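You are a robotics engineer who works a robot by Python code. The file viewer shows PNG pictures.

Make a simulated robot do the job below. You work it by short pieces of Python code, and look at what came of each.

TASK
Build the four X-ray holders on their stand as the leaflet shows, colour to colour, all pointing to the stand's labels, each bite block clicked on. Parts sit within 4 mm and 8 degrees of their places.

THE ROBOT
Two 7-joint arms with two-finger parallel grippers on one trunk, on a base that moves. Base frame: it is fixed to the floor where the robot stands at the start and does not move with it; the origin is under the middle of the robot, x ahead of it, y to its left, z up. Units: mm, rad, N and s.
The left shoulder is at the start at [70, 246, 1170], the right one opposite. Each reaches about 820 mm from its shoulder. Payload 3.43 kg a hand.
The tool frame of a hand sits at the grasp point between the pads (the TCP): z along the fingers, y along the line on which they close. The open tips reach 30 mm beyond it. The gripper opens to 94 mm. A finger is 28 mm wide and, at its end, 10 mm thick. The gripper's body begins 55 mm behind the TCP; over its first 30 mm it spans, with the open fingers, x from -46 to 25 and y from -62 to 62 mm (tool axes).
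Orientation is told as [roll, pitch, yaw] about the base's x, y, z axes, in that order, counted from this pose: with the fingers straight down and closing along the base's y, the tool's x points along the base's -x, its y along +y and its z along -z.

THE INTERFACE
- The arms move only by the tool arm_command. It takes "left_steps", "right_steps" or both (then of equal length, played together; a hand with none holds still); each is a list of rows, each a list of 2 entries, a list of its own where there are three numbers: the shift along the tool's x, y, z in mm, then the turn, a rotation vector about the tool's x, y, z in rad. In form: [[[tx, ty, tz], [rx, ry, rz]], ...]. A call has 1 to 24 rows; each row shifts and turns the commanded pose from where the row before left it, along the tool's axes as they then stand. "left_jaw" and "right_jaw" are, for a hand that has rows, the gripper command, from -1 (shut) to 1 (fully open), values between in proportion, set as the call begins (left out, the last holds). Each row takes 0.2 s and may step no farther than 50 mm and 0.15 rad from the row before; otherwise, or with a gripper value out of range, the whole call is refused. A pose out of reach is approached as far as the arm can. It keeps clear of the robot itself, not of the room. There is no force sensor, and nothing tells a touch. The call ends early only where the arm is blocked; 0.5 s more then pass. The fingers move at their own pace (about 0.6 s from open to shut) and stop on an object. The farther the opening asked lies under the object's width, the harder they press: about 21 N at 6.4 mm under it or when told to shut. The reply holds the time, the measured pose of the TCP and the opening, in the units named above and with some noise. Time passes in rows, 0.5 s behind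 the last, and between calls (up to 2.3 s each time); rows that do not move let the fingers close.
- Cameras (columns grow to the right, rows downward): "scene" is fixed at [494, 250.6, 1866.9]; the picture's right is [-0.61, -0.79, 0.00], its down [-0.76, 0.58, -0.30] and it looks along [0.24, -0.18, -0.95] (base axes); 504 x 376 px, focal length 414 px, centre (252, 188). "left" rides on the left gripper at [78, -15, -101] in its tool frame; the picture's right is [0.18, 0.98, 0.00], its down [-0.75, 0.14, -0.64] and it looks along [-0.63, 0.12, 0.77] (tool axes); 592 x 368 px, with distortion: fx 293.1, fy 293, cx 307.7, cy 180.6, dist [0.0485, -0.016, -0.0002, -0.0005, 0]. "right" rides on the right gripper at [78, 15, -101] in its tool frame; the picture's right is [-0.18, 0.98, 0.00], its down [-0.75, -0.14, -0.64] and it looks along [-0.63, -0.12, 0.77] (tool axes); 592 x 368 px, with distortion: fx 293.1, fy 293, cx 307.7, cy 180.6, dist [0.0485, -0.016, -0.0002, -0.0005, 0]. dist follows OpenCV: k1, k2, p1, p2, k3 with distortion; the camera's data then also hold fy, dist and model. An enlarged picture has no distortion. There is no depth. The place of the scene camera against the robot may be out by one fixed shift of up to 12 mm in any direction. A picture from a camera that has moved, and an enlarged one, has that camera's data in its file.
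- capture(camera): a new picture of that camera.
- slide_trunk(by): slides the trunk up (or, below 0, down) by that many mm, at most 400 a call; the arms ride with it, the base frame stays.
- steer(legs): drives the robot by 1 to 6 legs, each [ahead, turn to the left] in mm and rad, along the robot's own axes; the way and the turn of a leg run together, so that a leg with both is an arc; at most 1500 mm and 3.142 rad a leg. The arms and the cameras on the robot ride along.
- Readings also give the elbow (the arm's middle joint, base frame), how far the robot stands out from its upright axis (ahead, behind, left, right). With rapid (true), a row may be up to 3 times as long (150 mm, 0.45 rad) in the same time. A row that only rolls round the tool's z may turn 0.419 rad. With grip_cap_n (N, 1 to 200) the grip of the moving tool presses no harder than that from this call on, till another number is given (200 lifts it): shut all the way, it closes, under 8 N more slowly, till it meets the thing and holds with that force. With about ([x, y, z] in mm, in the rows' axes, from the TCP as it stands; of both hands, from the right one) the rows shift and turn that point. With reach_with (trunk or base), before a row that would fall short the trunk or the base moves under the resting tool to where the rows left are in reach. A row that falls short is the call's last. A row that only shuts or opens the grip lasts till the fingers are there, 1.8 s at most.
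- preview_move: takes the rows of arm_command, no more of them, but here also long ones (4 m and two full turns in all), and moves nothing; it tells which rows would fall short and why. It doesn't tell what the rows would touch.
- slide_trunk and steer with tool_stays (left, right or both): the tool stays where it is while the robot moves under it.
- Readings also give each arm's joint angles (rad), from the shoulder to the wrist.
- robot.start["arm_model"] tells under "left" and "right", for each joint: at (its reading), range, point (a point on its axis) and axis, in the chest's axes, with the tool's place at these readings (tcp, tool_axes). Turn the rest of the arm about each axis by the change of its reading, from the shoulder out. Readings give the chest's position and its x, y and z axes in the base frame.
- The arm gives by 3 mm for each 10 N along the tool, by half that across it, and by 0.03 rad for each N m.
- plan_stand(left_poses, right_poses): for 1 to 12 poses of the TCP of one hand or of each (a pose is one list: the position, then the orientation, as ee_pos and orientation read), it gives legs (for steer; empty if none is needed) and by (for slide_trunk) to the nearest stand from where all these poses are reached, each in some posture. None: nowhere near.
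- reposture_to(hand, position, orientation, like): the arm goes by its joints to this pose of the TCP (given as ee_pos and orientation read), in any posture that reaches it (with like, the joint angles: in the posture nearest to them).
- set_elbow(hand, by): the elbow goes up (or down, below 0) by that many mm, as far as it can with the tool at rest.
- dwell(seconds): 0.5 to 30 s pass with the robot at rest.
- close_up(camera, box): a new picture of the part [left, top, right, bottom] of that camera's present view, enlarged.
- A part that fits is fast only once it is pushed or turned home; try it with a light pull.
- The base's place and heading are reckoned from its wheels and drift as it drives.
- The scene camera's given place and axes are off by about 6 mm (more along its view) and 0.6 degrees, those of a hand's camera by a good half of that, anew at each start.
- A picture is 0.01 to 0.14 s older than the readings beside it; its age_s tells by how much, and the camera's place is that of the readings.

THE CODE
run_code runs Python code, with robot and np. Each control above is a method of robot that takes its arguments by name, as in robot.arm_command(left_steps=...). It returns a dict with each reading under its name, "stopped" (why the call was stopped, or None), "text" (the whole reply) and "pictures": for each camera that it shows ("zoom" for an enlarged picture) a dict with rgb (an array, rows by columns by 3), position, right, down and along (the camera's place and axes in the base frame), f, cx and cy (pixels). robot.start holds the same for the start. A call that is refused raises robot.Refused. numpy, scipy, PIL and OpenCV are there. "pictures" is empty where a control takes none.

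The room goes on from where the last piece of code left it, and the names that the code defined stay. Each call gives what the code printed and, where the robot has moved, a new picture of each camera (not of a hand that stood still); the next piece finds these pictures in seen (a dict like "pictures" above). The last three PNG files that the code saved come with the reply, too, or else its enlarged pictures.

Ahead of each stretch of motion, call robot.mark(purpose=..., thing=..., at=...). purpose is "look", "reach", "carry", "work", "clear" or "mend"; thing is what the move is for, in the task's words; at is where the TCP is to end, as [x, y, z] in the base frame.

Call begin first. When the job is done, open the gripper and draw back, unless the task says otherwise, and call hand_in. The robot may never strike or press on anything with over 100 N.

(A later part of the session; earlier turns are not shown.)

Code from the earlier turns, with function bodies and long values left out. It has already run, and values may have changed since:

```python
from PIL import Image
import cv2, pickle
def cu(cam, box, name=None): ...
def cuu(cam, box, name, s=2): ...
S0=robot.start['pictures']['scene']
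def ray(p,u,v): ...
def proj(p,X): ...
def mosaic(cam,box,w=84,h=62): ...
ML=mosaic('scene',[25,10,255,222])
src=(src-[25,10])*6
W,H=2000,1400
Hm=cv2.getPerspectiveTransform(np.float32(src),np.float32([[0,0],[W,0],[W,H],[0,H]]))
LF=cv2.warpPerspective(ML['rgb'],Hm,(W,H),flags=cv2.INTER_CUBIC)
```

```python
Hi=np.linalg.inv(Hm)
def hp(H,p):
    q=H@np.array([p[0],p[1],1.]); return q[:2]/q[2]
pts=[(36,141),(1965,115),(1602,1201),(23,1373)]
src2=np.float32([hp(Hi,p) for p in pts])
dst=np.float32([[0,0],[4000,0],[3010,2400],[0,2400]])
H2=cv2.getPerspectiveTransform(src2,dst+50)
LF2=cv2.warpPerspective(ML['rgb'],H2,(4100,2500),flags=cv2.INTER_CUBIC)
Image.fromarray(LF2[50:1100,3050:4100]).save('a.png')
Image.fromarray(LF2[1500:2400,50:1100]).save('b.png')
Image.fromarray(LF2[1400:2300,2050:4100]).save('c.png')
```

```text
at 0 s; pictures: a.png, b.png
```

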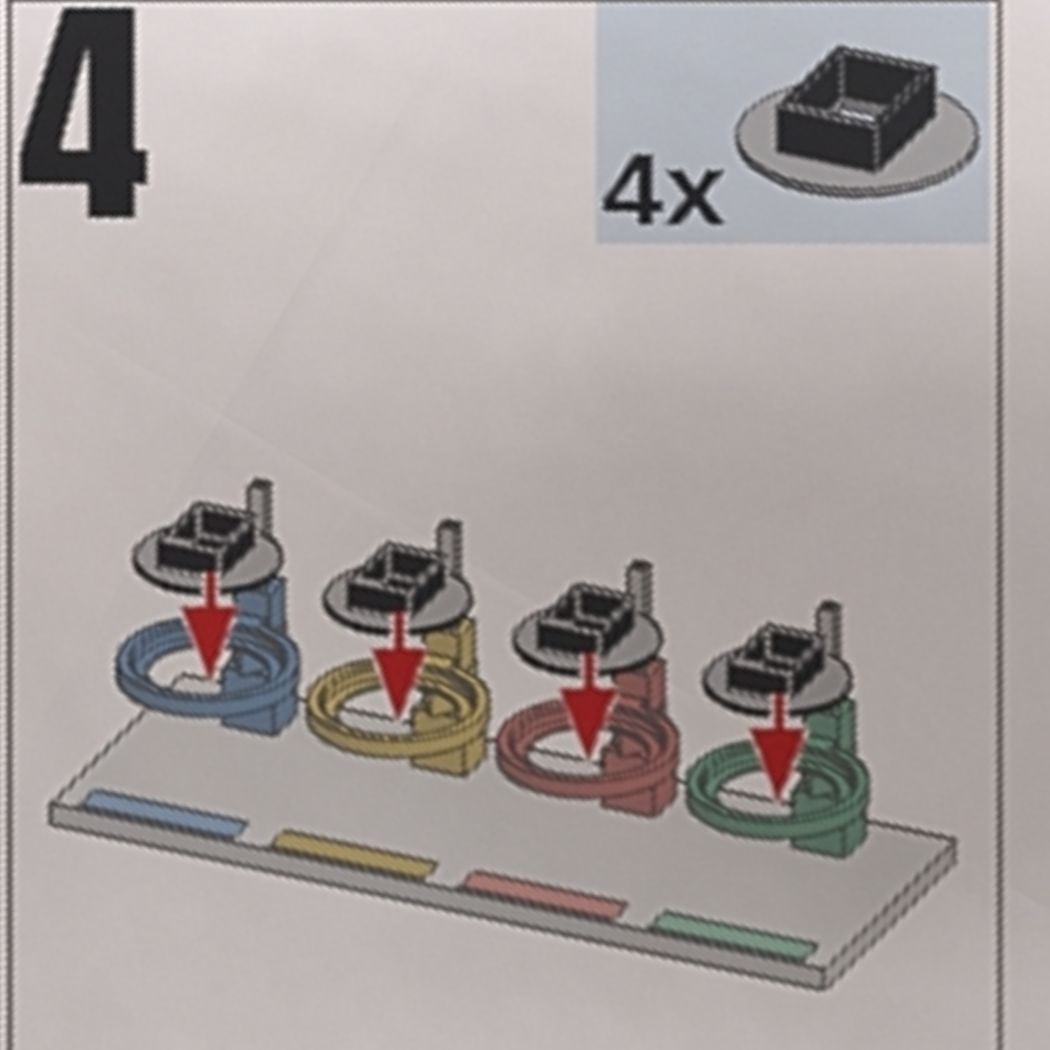

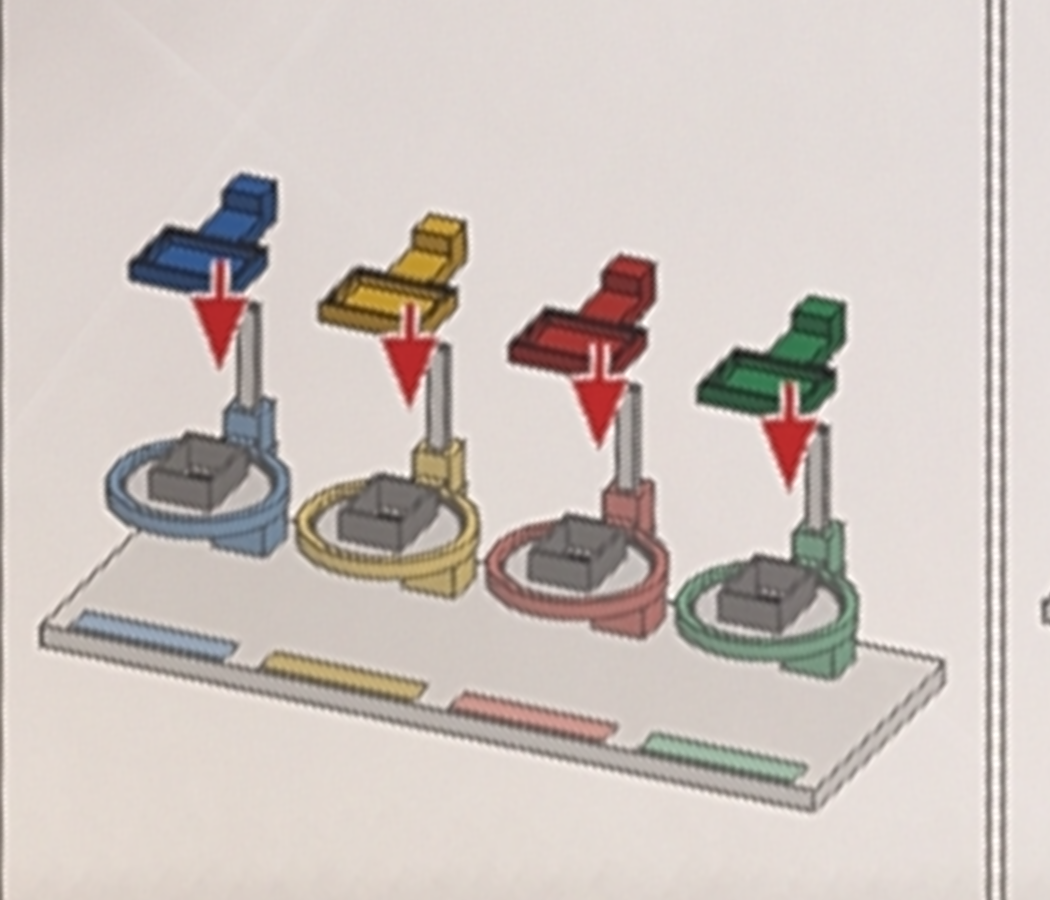

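```python
Z={}
def zoom(cam,box,key,fname=None,s=2):
    p=cu(cam,box); 
    q=dict(p); im=Image.fromarray(p['rgb']).resize((p['rgb'].shape[1]*s,p['rgb'].shape[0]*s),Image.BICUBIC)
    q['rgb']=np.array(im); q['f']=p['f']*s; q['cx']=p['cx']*s; q['cy']=p['cy']*s; q['cam']=cam
    Z[key]=q
    if fname: im.save(fname)
    return q
def tri(obs):
    A=np.zeros((3,3)); b=np.zeros(3); L=[]
    for p,u,v in obs:
        o,d=ray(p,u,v); P=np.eye(3)-np.outer(d,d); A+=P; b+=P@o; L.append((o,d,P))
    X=np.linalg.solve(A,b)
    return X,[np.linalg.norm(P@(X-o)) for o,d,P in L]
zoom('scene',[130,200,290,330],'sS')
zoom('left',[180,10,440,180],'lS')
zoom('left',[0,0,200,200],'lT')
zoom('right',[280,110,440,230],'rT')
zoom('scene',[220,110,304,173],'s1'); zoom('scene',[275,72,359,135],'s2'); zoom('scene',[240,150,324,213],'s3')
zoom('scene',[270,190,354,253],'s4'); zoom('scene',[320,135,404,198],'s5'); zoom('scene',[310,180,394,243],'s6')
np.set_printoptions(precision=2,suppress=True,linewidth=150)
print('green sock',tri([(Z['sS'],355*2,61*2),(Z['lS'],186,463)]))
print('yellow sock',tri([(Z['sS'],181*2,161*2),(Z['lS'],677,597)]))
print('blue sock',tri([(Z['sS'],90*2,215*2),(Z['lS'],894,655)]))
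print('stand corner',tri([(Z['sS'],106*2,355*2),(Z['lS'],1131,406)]))
print('stand corner',tri([(Z['sS'],460*2,146*2),(Z['lS'],97,67)]))
print('green ring hole',tri([(Z['s2'],264,662),(Z['lT'],146,581)]))
print('green tray corner',tri([(Z['s4'],238,368),(Z['lT'],543,195)]))
print('green tray corner',tri([(Z['s4'],398,238),(Z['lT'],397,180)]))
print('blue tray corner',tri([(Z['s5'],604,237),(Z['rT'],313,566)]))
print('blue tray corner',tri([(Z['s5'],452,366),(Z['rT'],482,543)]))
print('coll corner',tri([(Z['s5'],914,580),(Z['rT'],270,267)]))
print('coll corner',tri([(Z['s5'],799,464),(Z['rT'],300,392)]))
```

```text
green sock (array([676.86, 126.34, 917.52]), [np.float64(2.44863628325954), np.float64(2.448636283259516)])
yellow sock (array([696.6 , 286.72, 918.61]), [np.float64(0.035928966746847646), np.float64(0.03592896674675528)])
blue sock (array([705.06, 366.38, 920.35]), [np.float64(0.40690526610017475), np.float64(0.40690526610027977)])
stand corner (array([613.72, 418.89, 895.05]), [np.float64(0.3187913684576954), np.float64(0.31879136845769024)])
stand corner (array([571.81,  99.55, 899.82]), [np.float64(2.5291168543376115), np.float64(2.5291168543376887)])
green ring hole (array([ 781.68, -117.43,  935.41]), [np.float64(5.741374143986092), np.float64(5.741374143986167)])
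green tray corner (array([614.28,  40.87, 904.99]), [np.float64(3.495794283279794), np.float64(3.4957942832797992)])
green tray corner (array([613.2 ,   2.07, 918.31]), [np.float64(3.82193232026385), np.float64(3.8219323202640476)])
blue tray corner (array([ 625.31, -224.62,  901.17]), [np.float64(0.18648453196014475), np.float64(0.1864845319601258)])
blue tray corner (array([ 623.44, -180.29,  902.27]), [np.float64(0.7404025349116907), np.float64(0.740402534911514)])
coll corner (array([ 529.23, -219.18,  907.17]), [np.float64(1.8405354170217714), np.float64(1.8405354170218748)])
coll corner (array([ 562.3 , -217.56,  909.72]), [np.float64(0.8072522112159968), np.float64(0.8072522112158879)])
at 0 s; pictures: 040_zoom.png, 041_zoom.png, 042_zoom.png
```

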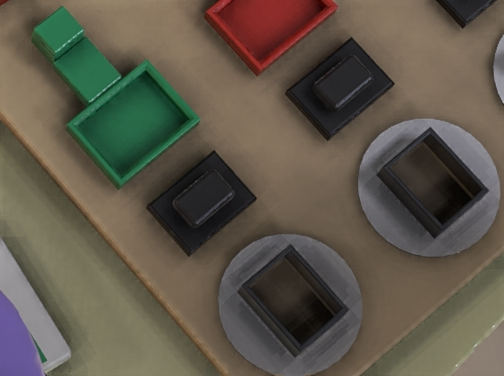

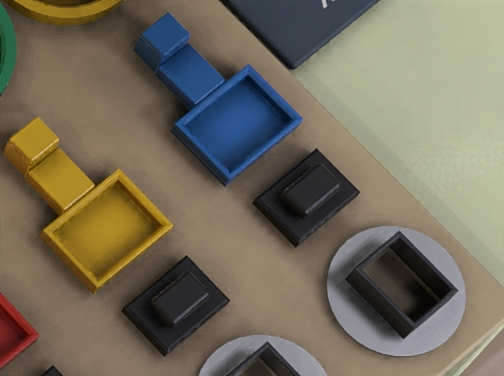

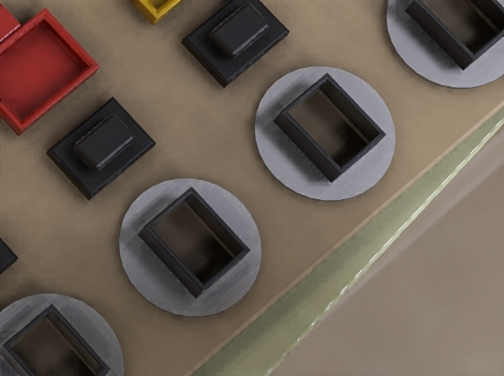

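```python
MS=mosaic('scene',[130,60,440,330])
def ortho(p,z,x0,x1,y0,y1,s=2,grid=50):
    # image up = +x, image left = +y
    xs=x1-(np.arange(int((x1-x0)*s))+.5)/s; ys=y1-(np.arange(int((y1-y0)*s))+.5)/s
    XX,YY=np.meshgrid(xs,ys,indexing='ij')
    uv=proj(p,np.stack([XX.ravel(),YY.ravel(),np.full(XX.size,z)],1)).reshape(XX.shape+(2,)).astype(np.float32)-0.5
    im=cv2.remap(p['rgb'],uv[...,0],uv[...,1],cv2.INTER_CUBIC)
    if grid:
        for x in np.arange(np.ceil(x0/grid)*grid,x1,grid):
            r=int((x1-x)*s); cv2.line(im,(0,r),(12,r),(255,255,0),1); cv2.putText(im,str(int(x)),(14,r+4),0,0.45,(255,255,0),1)
            for y in np.arange(np.ceil(y0/grid)*grid,y1,grid):
                cv2.drawMarker(im,(int((y1-y)*s),r),(255,255,0),cv2.MARKER_CROSS,7,1)
        for y in np.arange(np.ceil(y0/grid)*grid,y1,grid):
            c=int((y1-y)*s); cv2.putText(im,str(int(y)),(c-12,14),0,0.45,(255,255,0),1)
    return im
Image.fromarray(ortho(MS,900,450,950,-400,480)).save('a.png')
for k in ['lS','lT','rT']: print({a:b for a,b in Z[k].items() if a!='rgb'})
```

```text
{'position': array([ 462.1,  210.7, 1288.9]), 'right': array([-0.18,  0.98,  0.  ]), 'down': array([0.75, 0.14, 0.64]), 'along': array([ 0.63,  0.12, -0.77]), 'f': 1305.2, 'cx': 581.6, 'cy': 748.8, 'age_s': 0.138, 'cam': 'left'}
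{'position': array([ 462.1,  210.7, 1288.9]), 'right': array([-0.18,  0.98,  0.  ]), 'down': array([0.75, 0.14, 0.64]), 'along': array([ 0.63,  0.12, -0.77]), 'f': 1114.8, 'cx': 1138.6, 'cy': 672.8, 'age_s': 0.138, 'cam': 'left'}
{'position': array([ 302.6, -176.3, 1240.5]), 'right': array([0.18, 0.98, 0.  ]), 'down': array([ 0.75, -0.14,  0.64]), 'along': array([ 0.63, -0.12, -0.77]), 'f': 1828.0, 'cx': 269.2, 'cy': 438.6, 'age_s': 0.129, 'cam': 'right'}
at 0 s; pictures: a.png
```

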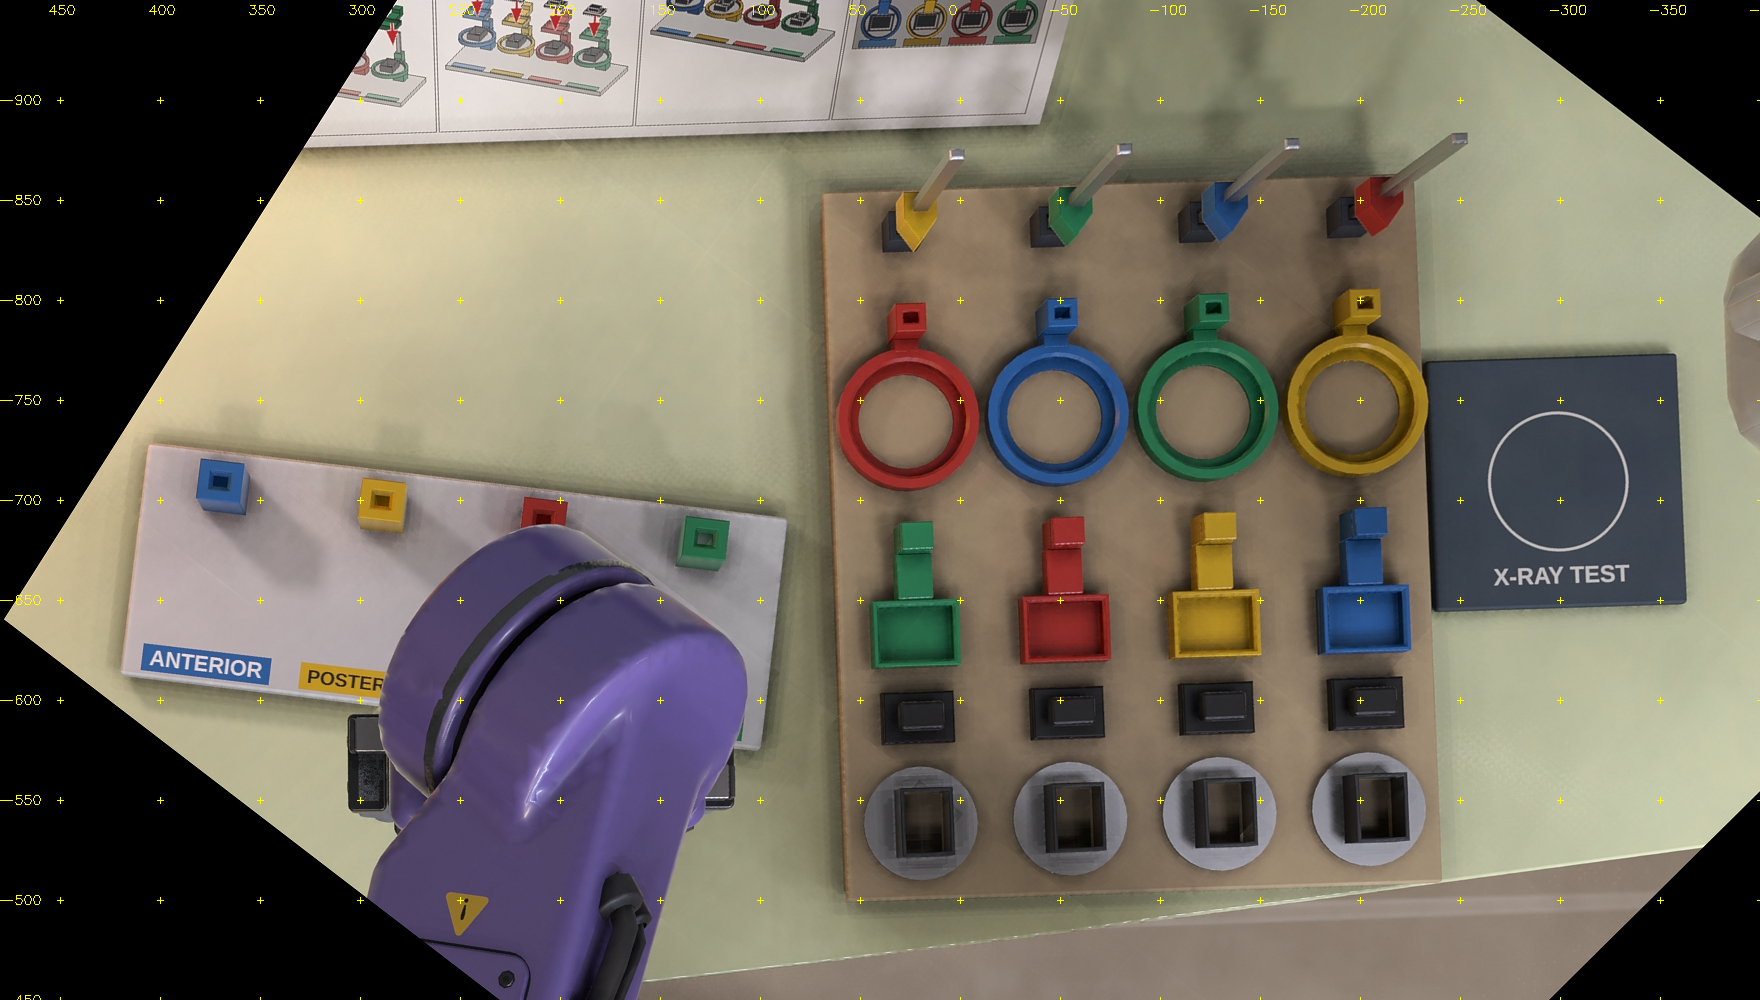

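```python
import time
t=time.time()
rs=[robot.capture(camera='left') for i in range(12)]
print(time.time()-t)
print(rs[0]['text']); print(rs[0].keys())
print(np.array([r['pictures']['left']['position'] for r in rs]))
print(np.array([r['pictures']['left']['along'] for r in rs])*1000)
zoom('scene',[340,0,504,130],'tube','a.png')
zoom('scene',[300,160,504,376],'base','b.png')
```

```text
5.779499769210815
taken
dict_keys(['stopped', 'text', 'taken', 'pictures'])
[[ 462.1  210.7 1288.9]
 [ 462.1  210.7 1288.9]
 [ 462.1  210.7 1288.9]
 [ 462.1  210.7 1288.9]
 [ 462.1  210.7 1288.9]
 [ 462.1  210.7 1288.9]
 [ 462.1  210.7 1288.9]
 [ 462.1  210.7 1288.9]
 [ 462.1  210.7 1288.9]
 [ 462.1  210.7 1288.9]
 [ 462.1  210.7 1288.9]
 [ 462.1  210.7 1288.9]]
[[ 632.9  116.6 -765.4]
 [ 632.9  116.6 -765.4]
 [ 632.9  116.6 -765.4]
 [ 632.9  116.6 -765.4]
 [ 632.9  116.6 -765.4]
 [ 632.9  116.6 -765.4]
 [ 632.9  116.6 -765.4]
 [ 632.9  116.6 -765.4]
 [ 632.9  116.6 -765.4]
 [ 632.9  116.6 -765.4]
 [ 632.9  116.6 -765.4]
 [ 632.9  116.6 -765.4]]
at 0 s; pictures: a.png, b.png
```

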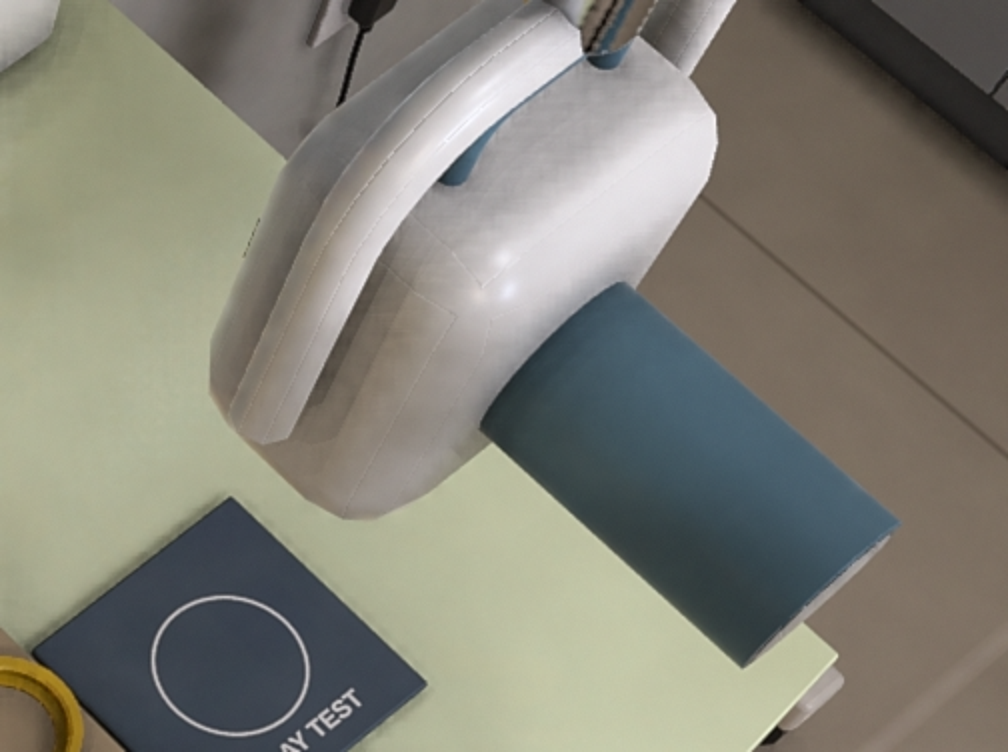

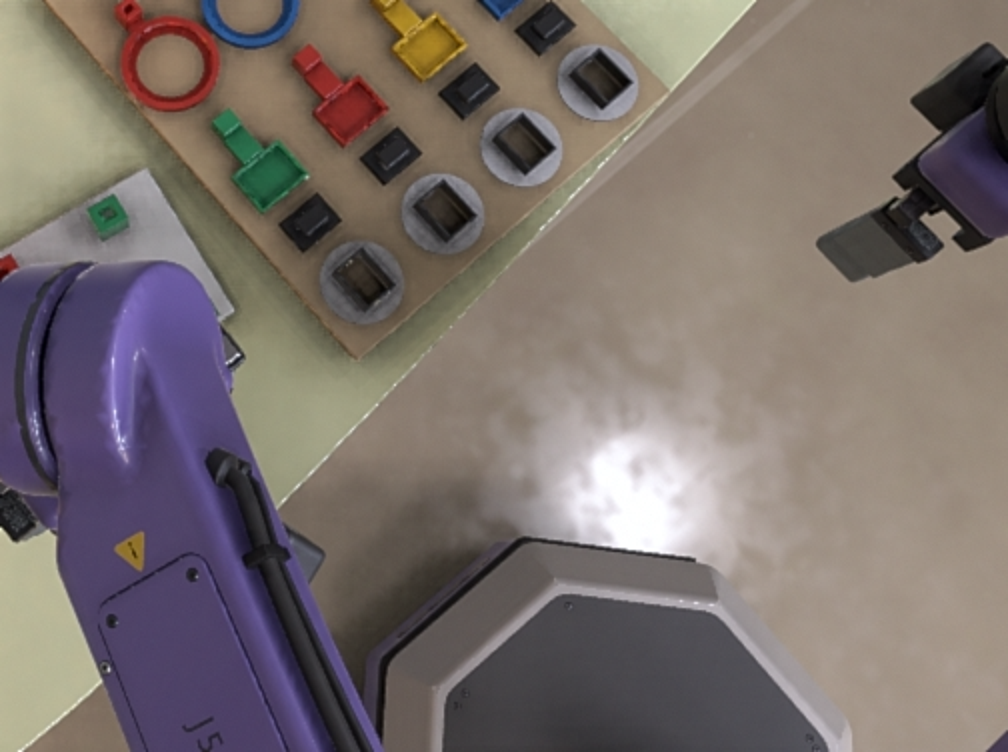

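```python
def atz(p,u,v,z):
    o,d=ray(p,u,v); return o+d*(z-o[2])/d[2]
for z in (0,150,300): print(z,[atz(Z['base'],*uv,z)[:2] for uv in [(368,655),(520,538),(695,558),(850,730)]])
R0=robot.start['pictures']['right']; L0=robot.start['pictures']['left']
print('cab floor',atz(R0,232,48,0),atz(R0,430,2,0))
print('edge', atz(R0,110,173,885),atz(R0,590,42,885), atz(Z['tube'],836,655,885), atz(Z['base'],100,680,885))
print('corner',tri([(R0,110,173),(Z['tube'],836,655)]))
for z in (1000,1100,1200,1300):
    P=[atz(Z['tube'],*uv,z) for uv in [(900,522),(743,665),(480,428),(345,518),(210,380)]]
    print(z,np.array(P)[:,:2].round().tolist(), np.linalg.norm(P[0]-P[1]))
poses=[[838,-191,1000,0,0,0.03],[832,30,1000,0,0,0.03],[705,366,1060,0,0,-0.12],[677,126,960,0,0,-0.12],[540,20,925,0,0,0.03],[545,-204,925,0,0,0.03],[838,-191,1060,0,0,0.03],[798,-198,925,0,0,0.03]]
r=robot.plan_stand(left_poses=poses); print(r['text'])
r=robot.plan_stand(right_poses=poses); print(r['text'])
zoom('right',[100,0,592,200],'rcab','a.png')
```

```text
0 [array([227.36,  93.1 ]), array([ 216.07, -144.03]), array([  67.1 , -299.39]), array([-186.37, -308.72])]
150 [array([248.78, 105.76]), array([ 238.4 , -112.32]), array([ 101.4, -255.2]), array([-131.7 , -263.78])]
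300 [array([270.2 , 118.41]), array([260.73, -80.61]), array([ 135.7 , -211.01]), array([ -77.04, -218.84])]
cab floor [ 592.24 -533.88    0.  ] [577.2  222.94   0.  ]
edge [ 524.61 -522.14  885.  ] [455.36 114.   885.  ] [ 548.28 -530.39  885.  ] [445.81 312.01 885.  ]
corner (array([ 550.65, -563.1 ,  843.36]), [np.float64(0.3322498320811218), np.float64(0.33224983208105235)])
1000 [[568.0, -505.0], [562.0, -406.0], [705.0, -399.0], [708.0, -325.0], [791.0, -325.0]] 98.8312100275055
1100 [[560.0, -417.0], [554.0, -330.0], [681.0, -324.0], [683.0, -259.0], [756.0, -259.0]] 87.43067824442718
1200 [[551.0, -330.0], [546.0, -254.0], [656.0, -249.0], [659.0, -192.0], [722.0, -193.0]] 76.03014646134895
1300 [[542.0, -243.0], [538.0, -179.0], [632.0, -174.0], [634.0, -126.0], [688.0, -126.0]] 64.62961467827064
legs: [[0.0, -0.927], [375.0, 0.0], [0.0, 0.927]]
by: 0.0
legs: [[0.0, 0.785], [318.2, 0.0], [0.0, -0.785]]
by: 0.0
at 0 s; pictures: scene, a.png
```

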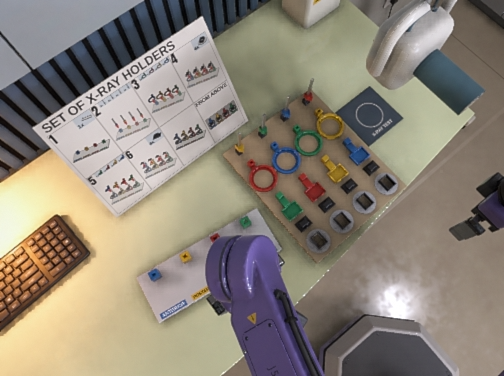

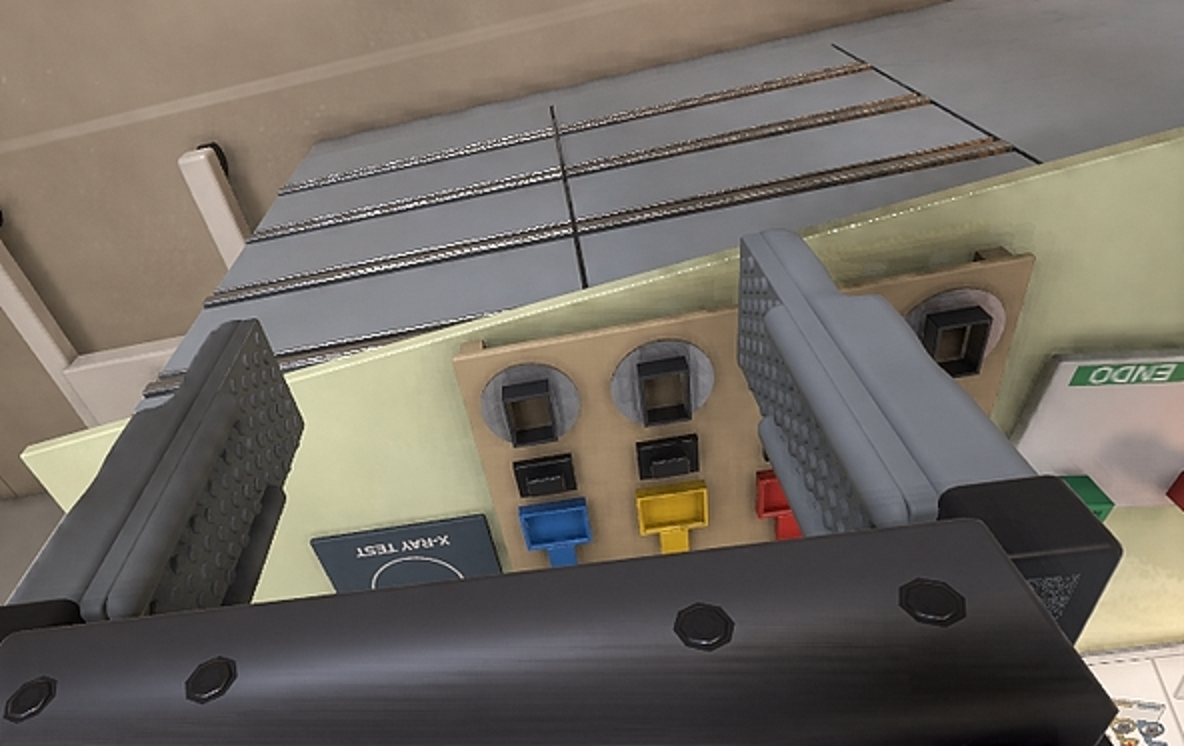

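```python
from scipy.spatial.transform import Rotation as Rot
from scipy.optimize import least_squares
AM=robot.start['arm_model']
R_DOWN=np.diag([-1.,1,-1])
def Rtool(rpy): return Rot.from_euler('xyz',rpy).as_matrix()@R_DOWN
def fk(hand,q,pts=False):
    m=AM[hand]; R=np.eye(3); t=np.zeros(3); P=[]
    for i in range(7):
        a=np.array(m['axis'][i]); a=a/np.linalg.norm(a); p=np.array(m['point'][i])
        P.append(R@p+t)
        Ri=Rot.from_rotvec(a*(q[i]-m['at'][i])).as_matrix()
        t=R@(p-Ri@p)+t; R=R@Ri
    T=R@np.array(m['tcp'])+t; A=R@np.array(m['tool_axes']).T
    return (T,A,np.array(P)) if pts else (T,A)
def ik(hand,pos,Rw,base,zc,q0):
    Rb=Rot.from_euler('z',base[2]).as_matrix(); c=np.array([base[0],base[1],zc])
    pl=Rb.T@(np.array(pos)-c); Rl=Rb.T@Rw
    lo,hi=np.array(AM[hand]['range']).T
    def f(q):
        T,A=fk(hand,q)
        return np.r_[T-pl,300*Rot.from_matrix(A@Rl.T).as_rotvec(),0.5*(q-q0)]
    s=least_squares(f,np.clip(q0,lo+.06,hi-.06),bounds=(lo+.05,hi-.05))
    T,A,P=fk(hand,s.x,True)
    return s.x,np.linalg.norm(s.fun[:6]),(Rb@P.T).T+c
q0=np.array([2.3,0.6,0.5,1.4,0.0,-1.6,0.8])
for base,zc in [((160,-81,-0.45),1170),((160,-81,-0.45),1250),((175,-100,-0.4),1240)]:
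    print(base,zc)
    for p in poses+[[650,366,970,0,0,-0.12],[540,20,1010,0,0,0],[541,-55,925,0,0,0]]:
        q,e,P=ik('left',p[:3],Rtool(p[3:]),base,zc,q0)
        print(p[:3],q,round(e,1),P[3].round(),round(np.linalg.norm(P[5]-P[1])))
```

```text
(160, -81, -0.45) 1170
[838, -191, 1000] [ 2.03  0.12  0.45  0.87 -0.05 -1.47  1.17] 0.0 [ 584.   12. 1273.] 591
[832, 30, 1000] [ 2.41  0.61  0.22  1.44 -0.34 -1.26  0.94] 0.0 [ 564.  177. 1330.] 509
[705, 366, 1060] [ 2.92  0.43 -0.98  1.69  0.26 -1.14 -0.37] 0.0 [ 458.  208. 1413.] 461
[677, 126, 960] [ 2.92  0.55 -0.36  2.16 -0.5  -0.77  0.59] 0.0 [ 472.  220. 1399.] 348
[540, 20, 925] [ 2.72 -0.18 -0.08  2.46  0.68 -0.43  0.04] 27.0 [ 438.    4. 1419.] 267
[545, -204, 925] [ 2.55 -0.2   0.48  2.02 -0.06 -0.61  1.33] 0.0 [ 459.  -31. 1390.] 385
[838, -191, 1060] [ 2.1   0.12  0.47  0.82  0.02 -1.63  1.22] 0.0 [ 576.   15. 1293.] 596
[798, -198, 925] [ 2.02  0.1   0.4   1.1  -0.16 -1.19  1.17] 0.0 [ 584.    9. 1270.] 563
[650, 366, 970] [ 2.92  0.51 -1.06  1.91  0.14 -0.79 -0.54] 0.0 [ 462.  228. 1401.] 410
[540, 20, 1010] [ 2.92  1.15  0.3   2.46 -0.75 -1.57  1.86] 30.8 [ 494.  321. 1287.] 267
[541, -55, 925] [ 2.73 -0.    0.21  2.44 -0.17 -0.36  0.99] 0.0 [ 454.   42. 1424.] 274
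(160, -81, -0.45) 1250
[838, -191, 1000] [ 1.88  0.1   0.42  0.85 -0.11 -1.32  1.11] 0.0 [ 593.    3. 1313.] 594
[832, 30, 1000] [ 2.24  0.6   0.21  1.42 -0.41 -1.07  0.88] 0.0 [ 587.  163. 1377.] 512
[705, 366, 1060] [ 2.92  0.62 -0.92  1.72  0.01 -0.93 -0.31] 0.0 [ 472.  250. 1462.] 454
[677, 126, 960] [ 2.63  0.6  -0.31  2.11 -0.67 -0.53  0.62] 0.0 [ 529.  204. 1441.] 361
[540, 20, 925] [ 2.22  1.18  0.35  2.46 -1.59 -1.19  2.04] 1.2 [ 546.  299. 1300.] 267
[545, -204, 925] [ 2.35 -0.35  0.38  1.94 -0.02 -0.41  1.21] 0.0 [ 473.  -79. 1418.] 404
[838, -191, 1060] [ 1.99  0.12  0.44  0.88 -0.07 -1.43  1.16] 0.0 [ 587.   11. 1344.] 591
[798, -198, 925] [ 1.83  0.07  0.38  1.   -0.2  -1.07  1.12] 0.0 [ 592.   -6. 1298.] 577
[650, 366, 970] [ 2.92  0.76 -1.    1.87 -0.19 -0.61 -0.37] 0.0 [ 477.  280. 1435.] 419
[540, 20, 1010] [ 2.74 -0.19 -0.08  2.46  0.68 -0.45  0.02] 27.9 [ 432.    3. 1501.] 267
[541, -55, 925] [ 2.42 -0.13  0.16  2.34 -0.09 -0.08  0.79] 0.0 [ 501.  -20. 1447.] 300
(175, -100, -0.4) 1240
[838, -191, 1000] [ 1.95  0.09  0.43  0.95 -0.13 -1.29  1.11] 0.0 [ 598.    4. 1321.] 583
[832, 30, 1000] [ 2.27  0.59  0.23  1.47 -0.42 -1.08  0.88] 0.0 [ 585.  163. 1375.] 504
[705, 366, 1060] [ 2.92  0.61 -0.89  1.71  0.02 -0.97 -0.32] 0.0 [ 470.  242. 1455.] 456
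[677, 126, 960] [ 2.68  0.6  -0.3   2.14 -0.7  -0.57  0.63] 0.0 [ 521.  207. 1436.] 354
[540, 20, 925] [ 2.3   1.07  0.28  2.46 -1.54 -1.09  1.98] 12.4 [ 551.  279. 1317.] 267
[545, -204, 925] [ 2.4  -0.35  0.43  2.   -0.05 -0.4   1.22] 0.0 [ 476.  -81. 1420.] 390
[838, -191, 1060] [ 2.05  0.11  0.45  0.96 -0.08 -1.41  1.16] 0.0 [ 590.   11. 1351.] 581
[798, -198, 925] [ 1.89  0.05  0.38  1.09 -0.22 -1.04  1.12] 0.0 [ 598.   -8. 1306.] 564
[650, 366, 970] [ 2.92  0.74 -0.98  1.87 -0.18 -0.64 -0.39] 0.0 [ 473.  272. 1430.] 420
[540, 20, 1010] [ 2.78 -0.26 -0.08  2.46  0.77 -0.54 -0.04] 36.9 [ 425.  -16. 1492.] 267
[541, -55, 925] [ 2.47 -0.14  0.19  2.39 -0.1  -0.08  0.78] 0.0 [ 501.  -22. 1447.] 286
at 0 s; pictures: none, as the robot has not moved
```

```python
LOG=[]
def show(r,keys=('clock','stopped','left_ee_pos','left_orientation','left_width','left_joint angles','left_elbow','chest position')):
    print({k:(np.round(r[k],4).tolist() if isinstance(r.get(k),(list,np.ndarray)) else r.get(k)) for k in keys})
robot.mark(purpose='reach',thing='indicator rods on the parts tray',at=[660,152,1188])
r=robot.steer(legs=[[0,-0.55]],tool_stays='left'); LOG.append(r); print(r['text'])
if not r['stopped']:
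    r=robot.steer(legs=[[140,0]]); LOG.append(r); print(r['text'])
```

```text
clock: 2.8
left_ee_pos: [541.4, 225.3, 1188.0]
left_orientation: [-0.003, -0.004, 0.0]
left_width: 94.0
left_joint angles: [2.934, 0.377, 0.084, 1.632, 0.077, -1.592, 0.77]
left_elbow: [219.9, 313.8, 1424.6]
right_ee_pos: [335.2, -259.5, 1140.1]
right_orientation: [0.004, 0.001, -0.196]
right_width: 94.1
right_joint angles: [2.911, 0.721, 0.628, 2.142, -0.264, -1.59, 1.316]
right_elbow: [60.9, -441.6, 1389.6]
trunk travel left (down, up): [-750.0, 90.0]
robot x, y, heading: [0.5, 1.2, -0.194]
stands out: [544.0, 272.0, 414.0, 501.0]
chest position: [-0.2, 0.4, 1169.4]
chest axes: [[0.9808, -0.1949, -0.0001], [0.1949, 0.9808, 0.0001], [0.0001, -0.0001, 1.0]]
cut short: leg 1
clock: 4.5
left_ee_pos: [680.4, 197.0, 1185.3]
left_orientation: [-0.002, -0.003, -0.005]
left_width: 94.0
left_joint angles: [2.932, 0.377, 0.084, 1.632, 0.077, -1.592, 0.77]
left_elbow: [359.0, 286.8, 1427.8]
right_ee_pos: [471.8, -288.4, 1139.2]
right_orientation: [0.003, 0.001, -0.199]
right_width: 94.1
right_joint angles: [2.911, 0.721, 0.628, 2.143, -0.265, -1.59, 1.316]
right_elbow: [197.5, -471.4, 1385.6]
trunk travel left (down, up): [-750.0, 90.0]
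robot x, y, heading: [138.5, -27.4, -0.199]
stands out: [546.0, 272.0, 414.0, 501.0]
chest position: [138.3, -27.9, 1171.2]
chest axes: [[0.9801, -0.1985, -0.0016], [0.1985, 0.9801, 0.0], [0.0016, -0.0004, 1.0]]
at 5 s; pictures: scene, right, left
```

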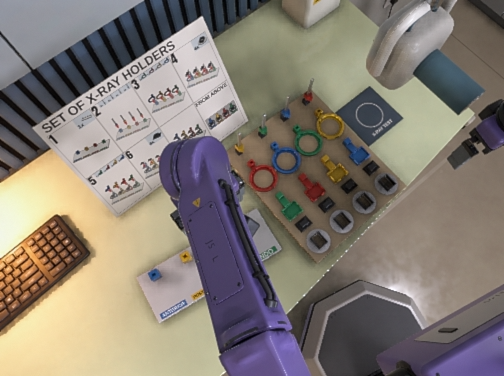

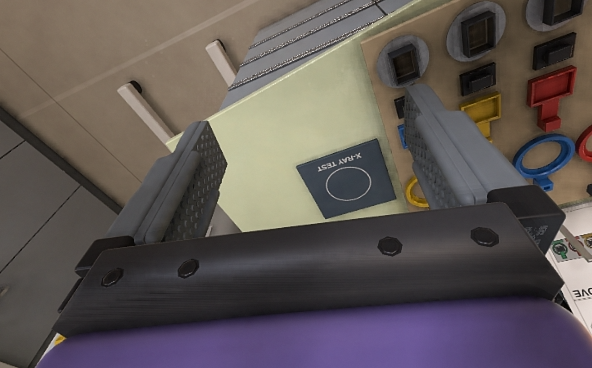

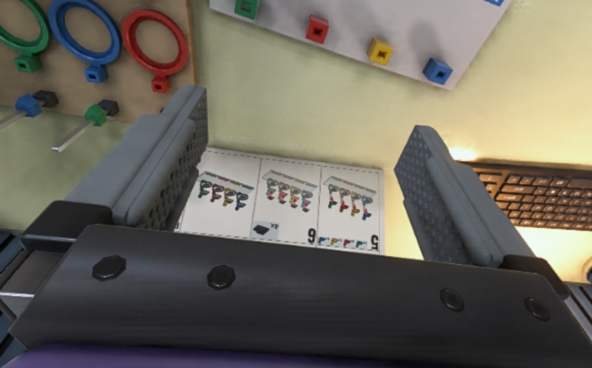

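```python
def camT(p):
    R=np.array([p['right'],p['down'],p['along']]).T
    U,_,Vt=np.linalg.svd(R); return np.array(p['position'],float),U@Vt
for rr,pp in [(robot.start,robot.start['pictures']),(LOG[-1],seen)]:
  for h in ('left','right'):
    t,R=camT(pp[h]); Re=Rtool(rr[h+'_orientation'])
    print(h,Re.T@(t-np.array(rr[h+'_ee_pos'])), (Re.T@R).T.round(4).ravel()*1000)
def fkw(r,h):
    T,A=fk(h,np.array(r[h+'_joint angles'])); C=np.array(r['chest axes']).T
    return C@T+np.array(r['chest position']), Rot.from_matrix(C@A@R_DOWN).as_euler('xyz')
for rr in [robot.start]+LOG:
    for h in ('left','right'): 
        a,b=fkw(rr,h); print(h,a-np.array(rr[h+'_ee_pos']),(b-np.array(rr[h+'_orientation']))*1000)
print(LOG[0].keys())
PRE={'left0':L0,'right0':R0,'left1':seen['left'],'right1':seen['right']}
zoom('left',[0,0,240,160],'lT1','a.png'); zoom('left',[200,0,480,120],'lS1','b.png'); zoom('right',[360,0,592,220],'rT1','c.png')
```

```text
left [  79.07  -14.86 -100.59] [ 182.8  983.2    0.4 -753.2  140.3 -642.6 -631.9  117.1  766.2]
right [  76.87   13.05 -100.56] [-184.8  982.8   -0.  -754.9 -142.  -640.3 -629.2 -118.3  768.2]
left [  78.92  -15.1  -102.71] [ 184.3  982.9    0.  -754.9  141.6 -640.4 -629.4  118.   768. ]
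right [  76.27   14.32 -100.08] [-183.4  983.    -0.4 -754.6 -141.1 -640.8 -630.  -117.2  767.7]
left [-0.68  1.16 -0.66] [-2.75 -1.79 -0.11]
right [-0.26  0.47  0.07] [-0.15 -1.19 -0.7 ]
left [-0.8   1.41 -0.74] [ 0.36  0.66 -1.45]
right [-0.2   0.11  0.16] [-0.35 -0.8   0.96]
left [-0.4  -0.58  2.16] [-0.02  3.12 -0.12]
right [ 0.53 -0.56  2.06] [-0.49  0.6   1.18]
dict_keys(['stopped', 'text', 'clock', 'left_ee_pos', 'left_orientation', 'left_width', 'left_joint angles', 'left_elbow', 'right_ee_pos', 'right_orientation', 'right_width', 'right_joint angles', 'right_elbow', 'trunk travel left (down, up)', 'robot x, y, heading', 'stands out', 'chest position', 'chest axes', 'cut short', 'pictures'])
at 5 s; pictures: a.png, b.png, c.png
```

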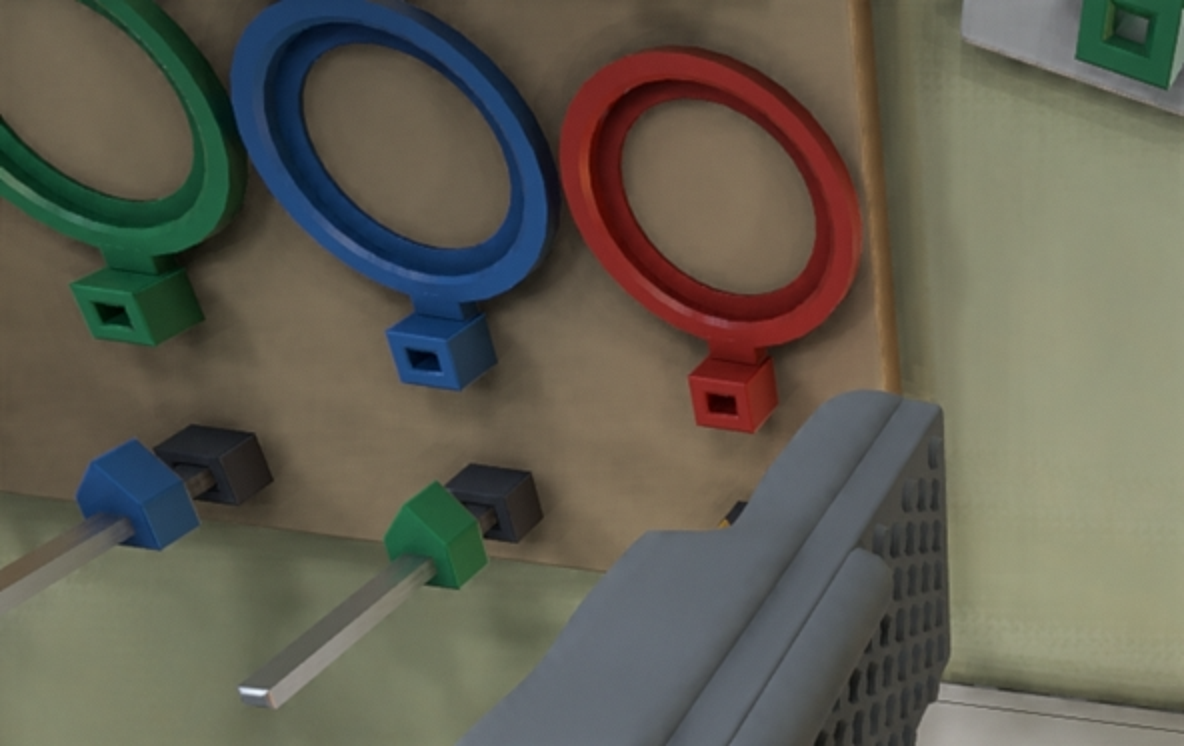

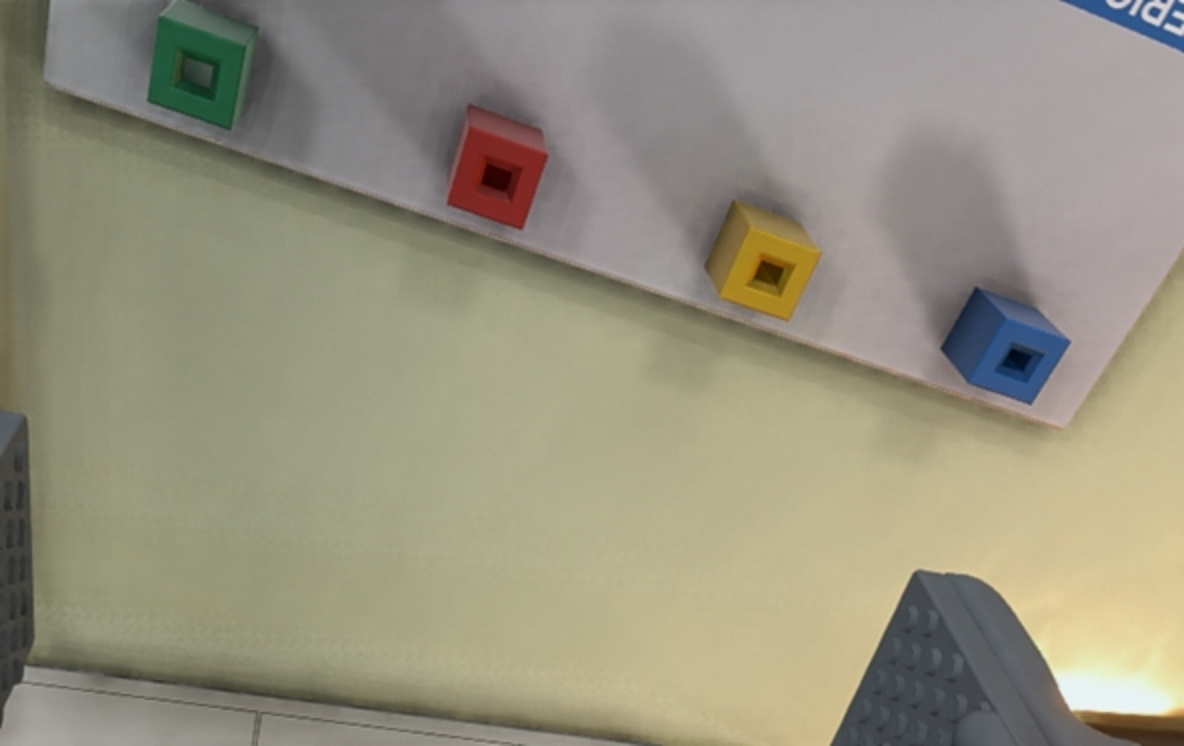

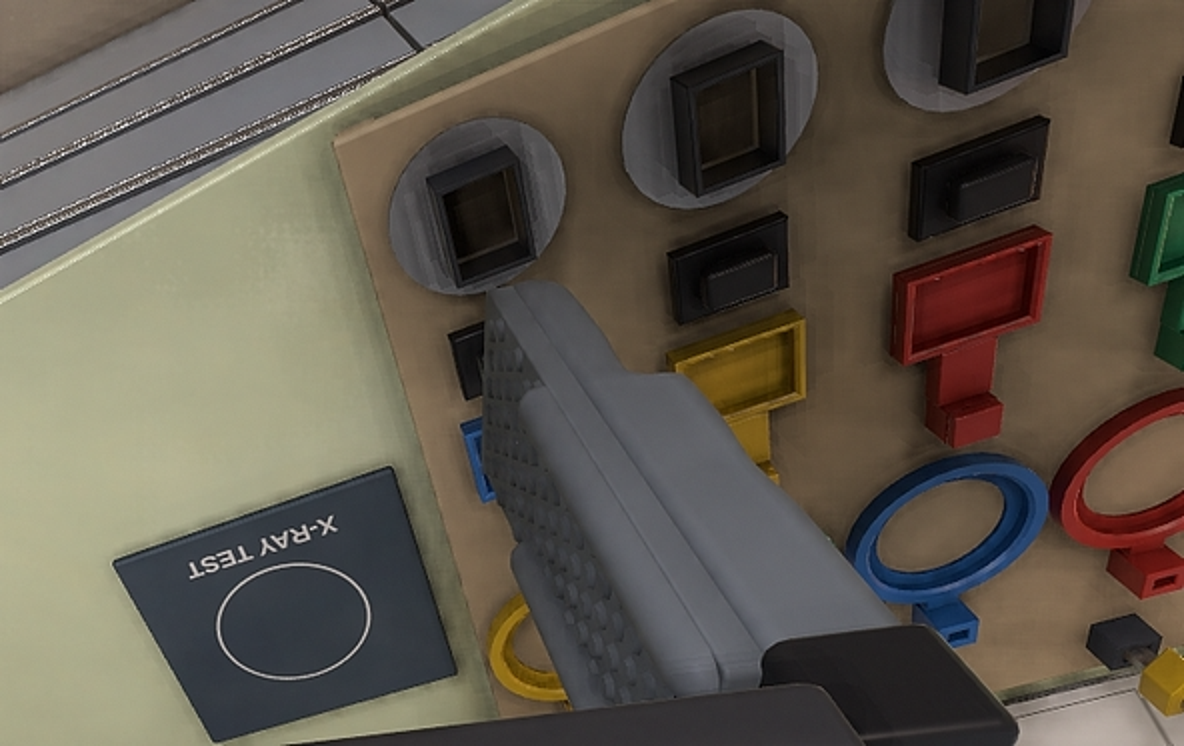

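```python
from scipy.spatial.transform import Slerp
ST={'r':LOG[-1]}
HIST=[]   # (reading, left picture pose, commanded target)
def cur(h):
    r=ST['r']; return np.array(r[h+'_ee_pos'],float),Rtool(r[h+'_orientation'])
def curve(P,rad):
    P=[np.array(p,float) for p in P]; out=[P[0]]
    for i in range(1,len(P)-1):
        a,b,c=P[i-1],P[i],P[i+1]; la=np.linalg.norm(b-a); lc=np.linalg.norm(c-b)
        rr=rad[i-1] if hasattr(rad,'__len__') else rad
        da=min(rr,la*(0.5 if i>1 else 0.9)); dc=min(rr,lc*(0.5 if i<len(P)-2 else 0.9))
        s=b+(a-b)/max(la,1e-9)*da; e=b+(c-b)/max(lc,1e-9)*dc
        for t in np.linspace(0,1,15): out.append((1-t)**2*s+2*t*(1-t)*b+t*t*e)
    out.append(P[-1]); return np.array(out)
def mkrows(p0,R0,wps,R1=None,v=42,rad=40,n=None,rot=(0.0,1.0),nmin=1):
    R1=R0 if R1 is None else R1
    C=curve([p0]+list(wps),rad); s=np.r_[0,np.cumsum(np.linalg.norm(np.diff(C,axis=0),axis=1))]; Ltot=s[-1]
    ang=np.linalg.norm(Rot.from_matrix(R0.T@R1).as_rotvec())
    if n is None:
        n=int(max(np.ceil(Ltot/v*1.33),np.ceil(ang/0.12*1.33/(rot[1]-rot[0])),nmin)); n=min(n,24)
    t=np.arange(n+1)/n; a=0.25
    u=np.where(t<a,t*t/(2*a*(1-a)),np.where(t>1-a,1-(1-t)**2/(2*a*(1-a)),(t-a/2)/(1-a)))
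    Ps=np.stack([np.interp(u*Ltot,s+np.arange(len(s))*1e-9,C[:,k]) for k in range(3)],1); Ps[-1]=C[-1]
    Rs=Slerp([0,1],Rot.from_matrix([R0,R1]))(np.clip((u-rot[0])/(rot[1]-rot[0]),0,1)).as_matrix()
    rows=[[(Rs[i].T@(Ps[i+1]-Ps[i])).tolist(),Rot.from_matrix(Rs[i].T@Rs[i+1]).as_rotvec().tolist()] for i in range(n)]
    return rows
def jaw(w): return float(np.clip(w/47.-1,-1,1))
def send(tgt=None,**kw):
    r=robot.arm_command(**kw); ST['r']=r; LOG.append(r)
    HIST.append((r,tgt))
    extra=[l for l in r['text'].split('\n') if not any(l.startswith(k) for k in ('clock','left_','right_','trunk travel','robot x','stands out','chest'))]
    print('t',r['clock'],'L',np.round(r['left_ee_pos'],1),np.round(np.array(r['left_orientation'])*1000),'w',r['left_width'],'stopped',r['stopped'],extra)
    return r
p0,Rc=cur('left')
rows=mkrows(p0,Rc,[[755,110,1090]],Rtool([0,0,0.03]))
print(robot.preview_move(left_steps=rows)['text'])
robot.mark(purpose='reach',thing='indicator rods on the parts tray',at=[755,110,1090])
r=send(left_steps=rows); show(r); print(r['pictures'].keys())
```

```text
every row is in reach
t 6.1 L [ 755.6  109.2 1089.6] [-3.  1. 25.] w 94.0 stopped None ["left joints allow a turn about the tool's z of: [5.061, -2.618]"]
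{'clock': 6.1, 'stopped': None, 'left_ee_pos': [755.6, 109.2, 1089.6], 'left_orientation': [-0.003, 0.001, 0.025], 'left_width': 94.0, 'left_joint angles': [2.503, 0.213, 0.206, 1.372, 0.084, -1.393, 0.787], 'left_elbow': [454.6, 219.1, 1380.3], 'chest position': [136.6, -26.9, 1170.4]}
dict_keys([])
at 6 s; pictures: scene, left
```

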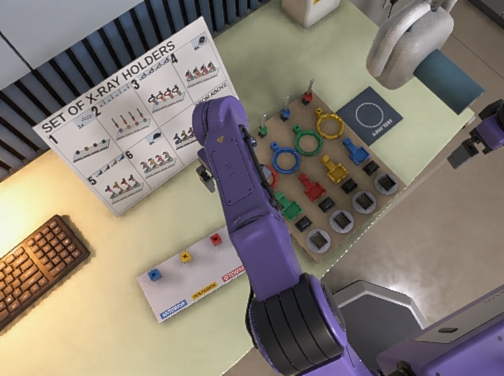

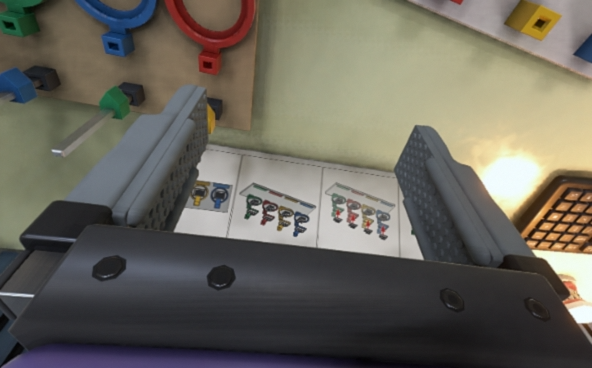

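```python
zoom('left',[0,0,140,110],'p2a'); zoom('left',[120,0,280,140],'p2b'); zoom('left',[440,0,592,90],'p2c')
PRE['left2']=seen['left']
r=robot.steer(legs=[[0,-0.39]],tool_stays='left'); ST['r']=r; LOG.append(r); print(r['text'])
```

```text
clock: 10.2
left_ee_pos: [757.2, 105.8, 1088.9]
left_orientation: [-0.008, 0.003, 0.017]
left_width: 94.0
left_joint angles: [2.962, 0.435, -0.339, 1.787, -0.038, -1.243, 0.717]
left_elbow: [465.1, 206.5, 1421.0]
right_ee_pos: [343.3, -397.3, 1140.6]
right_orientation: [0.003, 0.004, -0.599]
right_width: 94.1
right_joint angles: [2.904, 0.724, 0.634, 2.142, -0.265, -1.595, 1.325]
right_elbow: [22.2, -460.9, 1386.0]
trunk travel left (down, up): [-750.0, 90.0]
robot x, y, heading: [139.8, -25.2, -0.596]
stands out: [486.0, 272.0, 518.0, 502.0]
chest position: [136.9, -26.8, 1170.3]
chest axes: [[0.8274, -0.5616, 0.0], [0.5616, 0.8274, -0.0002], [0.0001, 0.0002, 1.0]]
at 10 s; pictures: scene, right, left, 091_zoom.png, 092_zoom.png, 093_zoom.png
```

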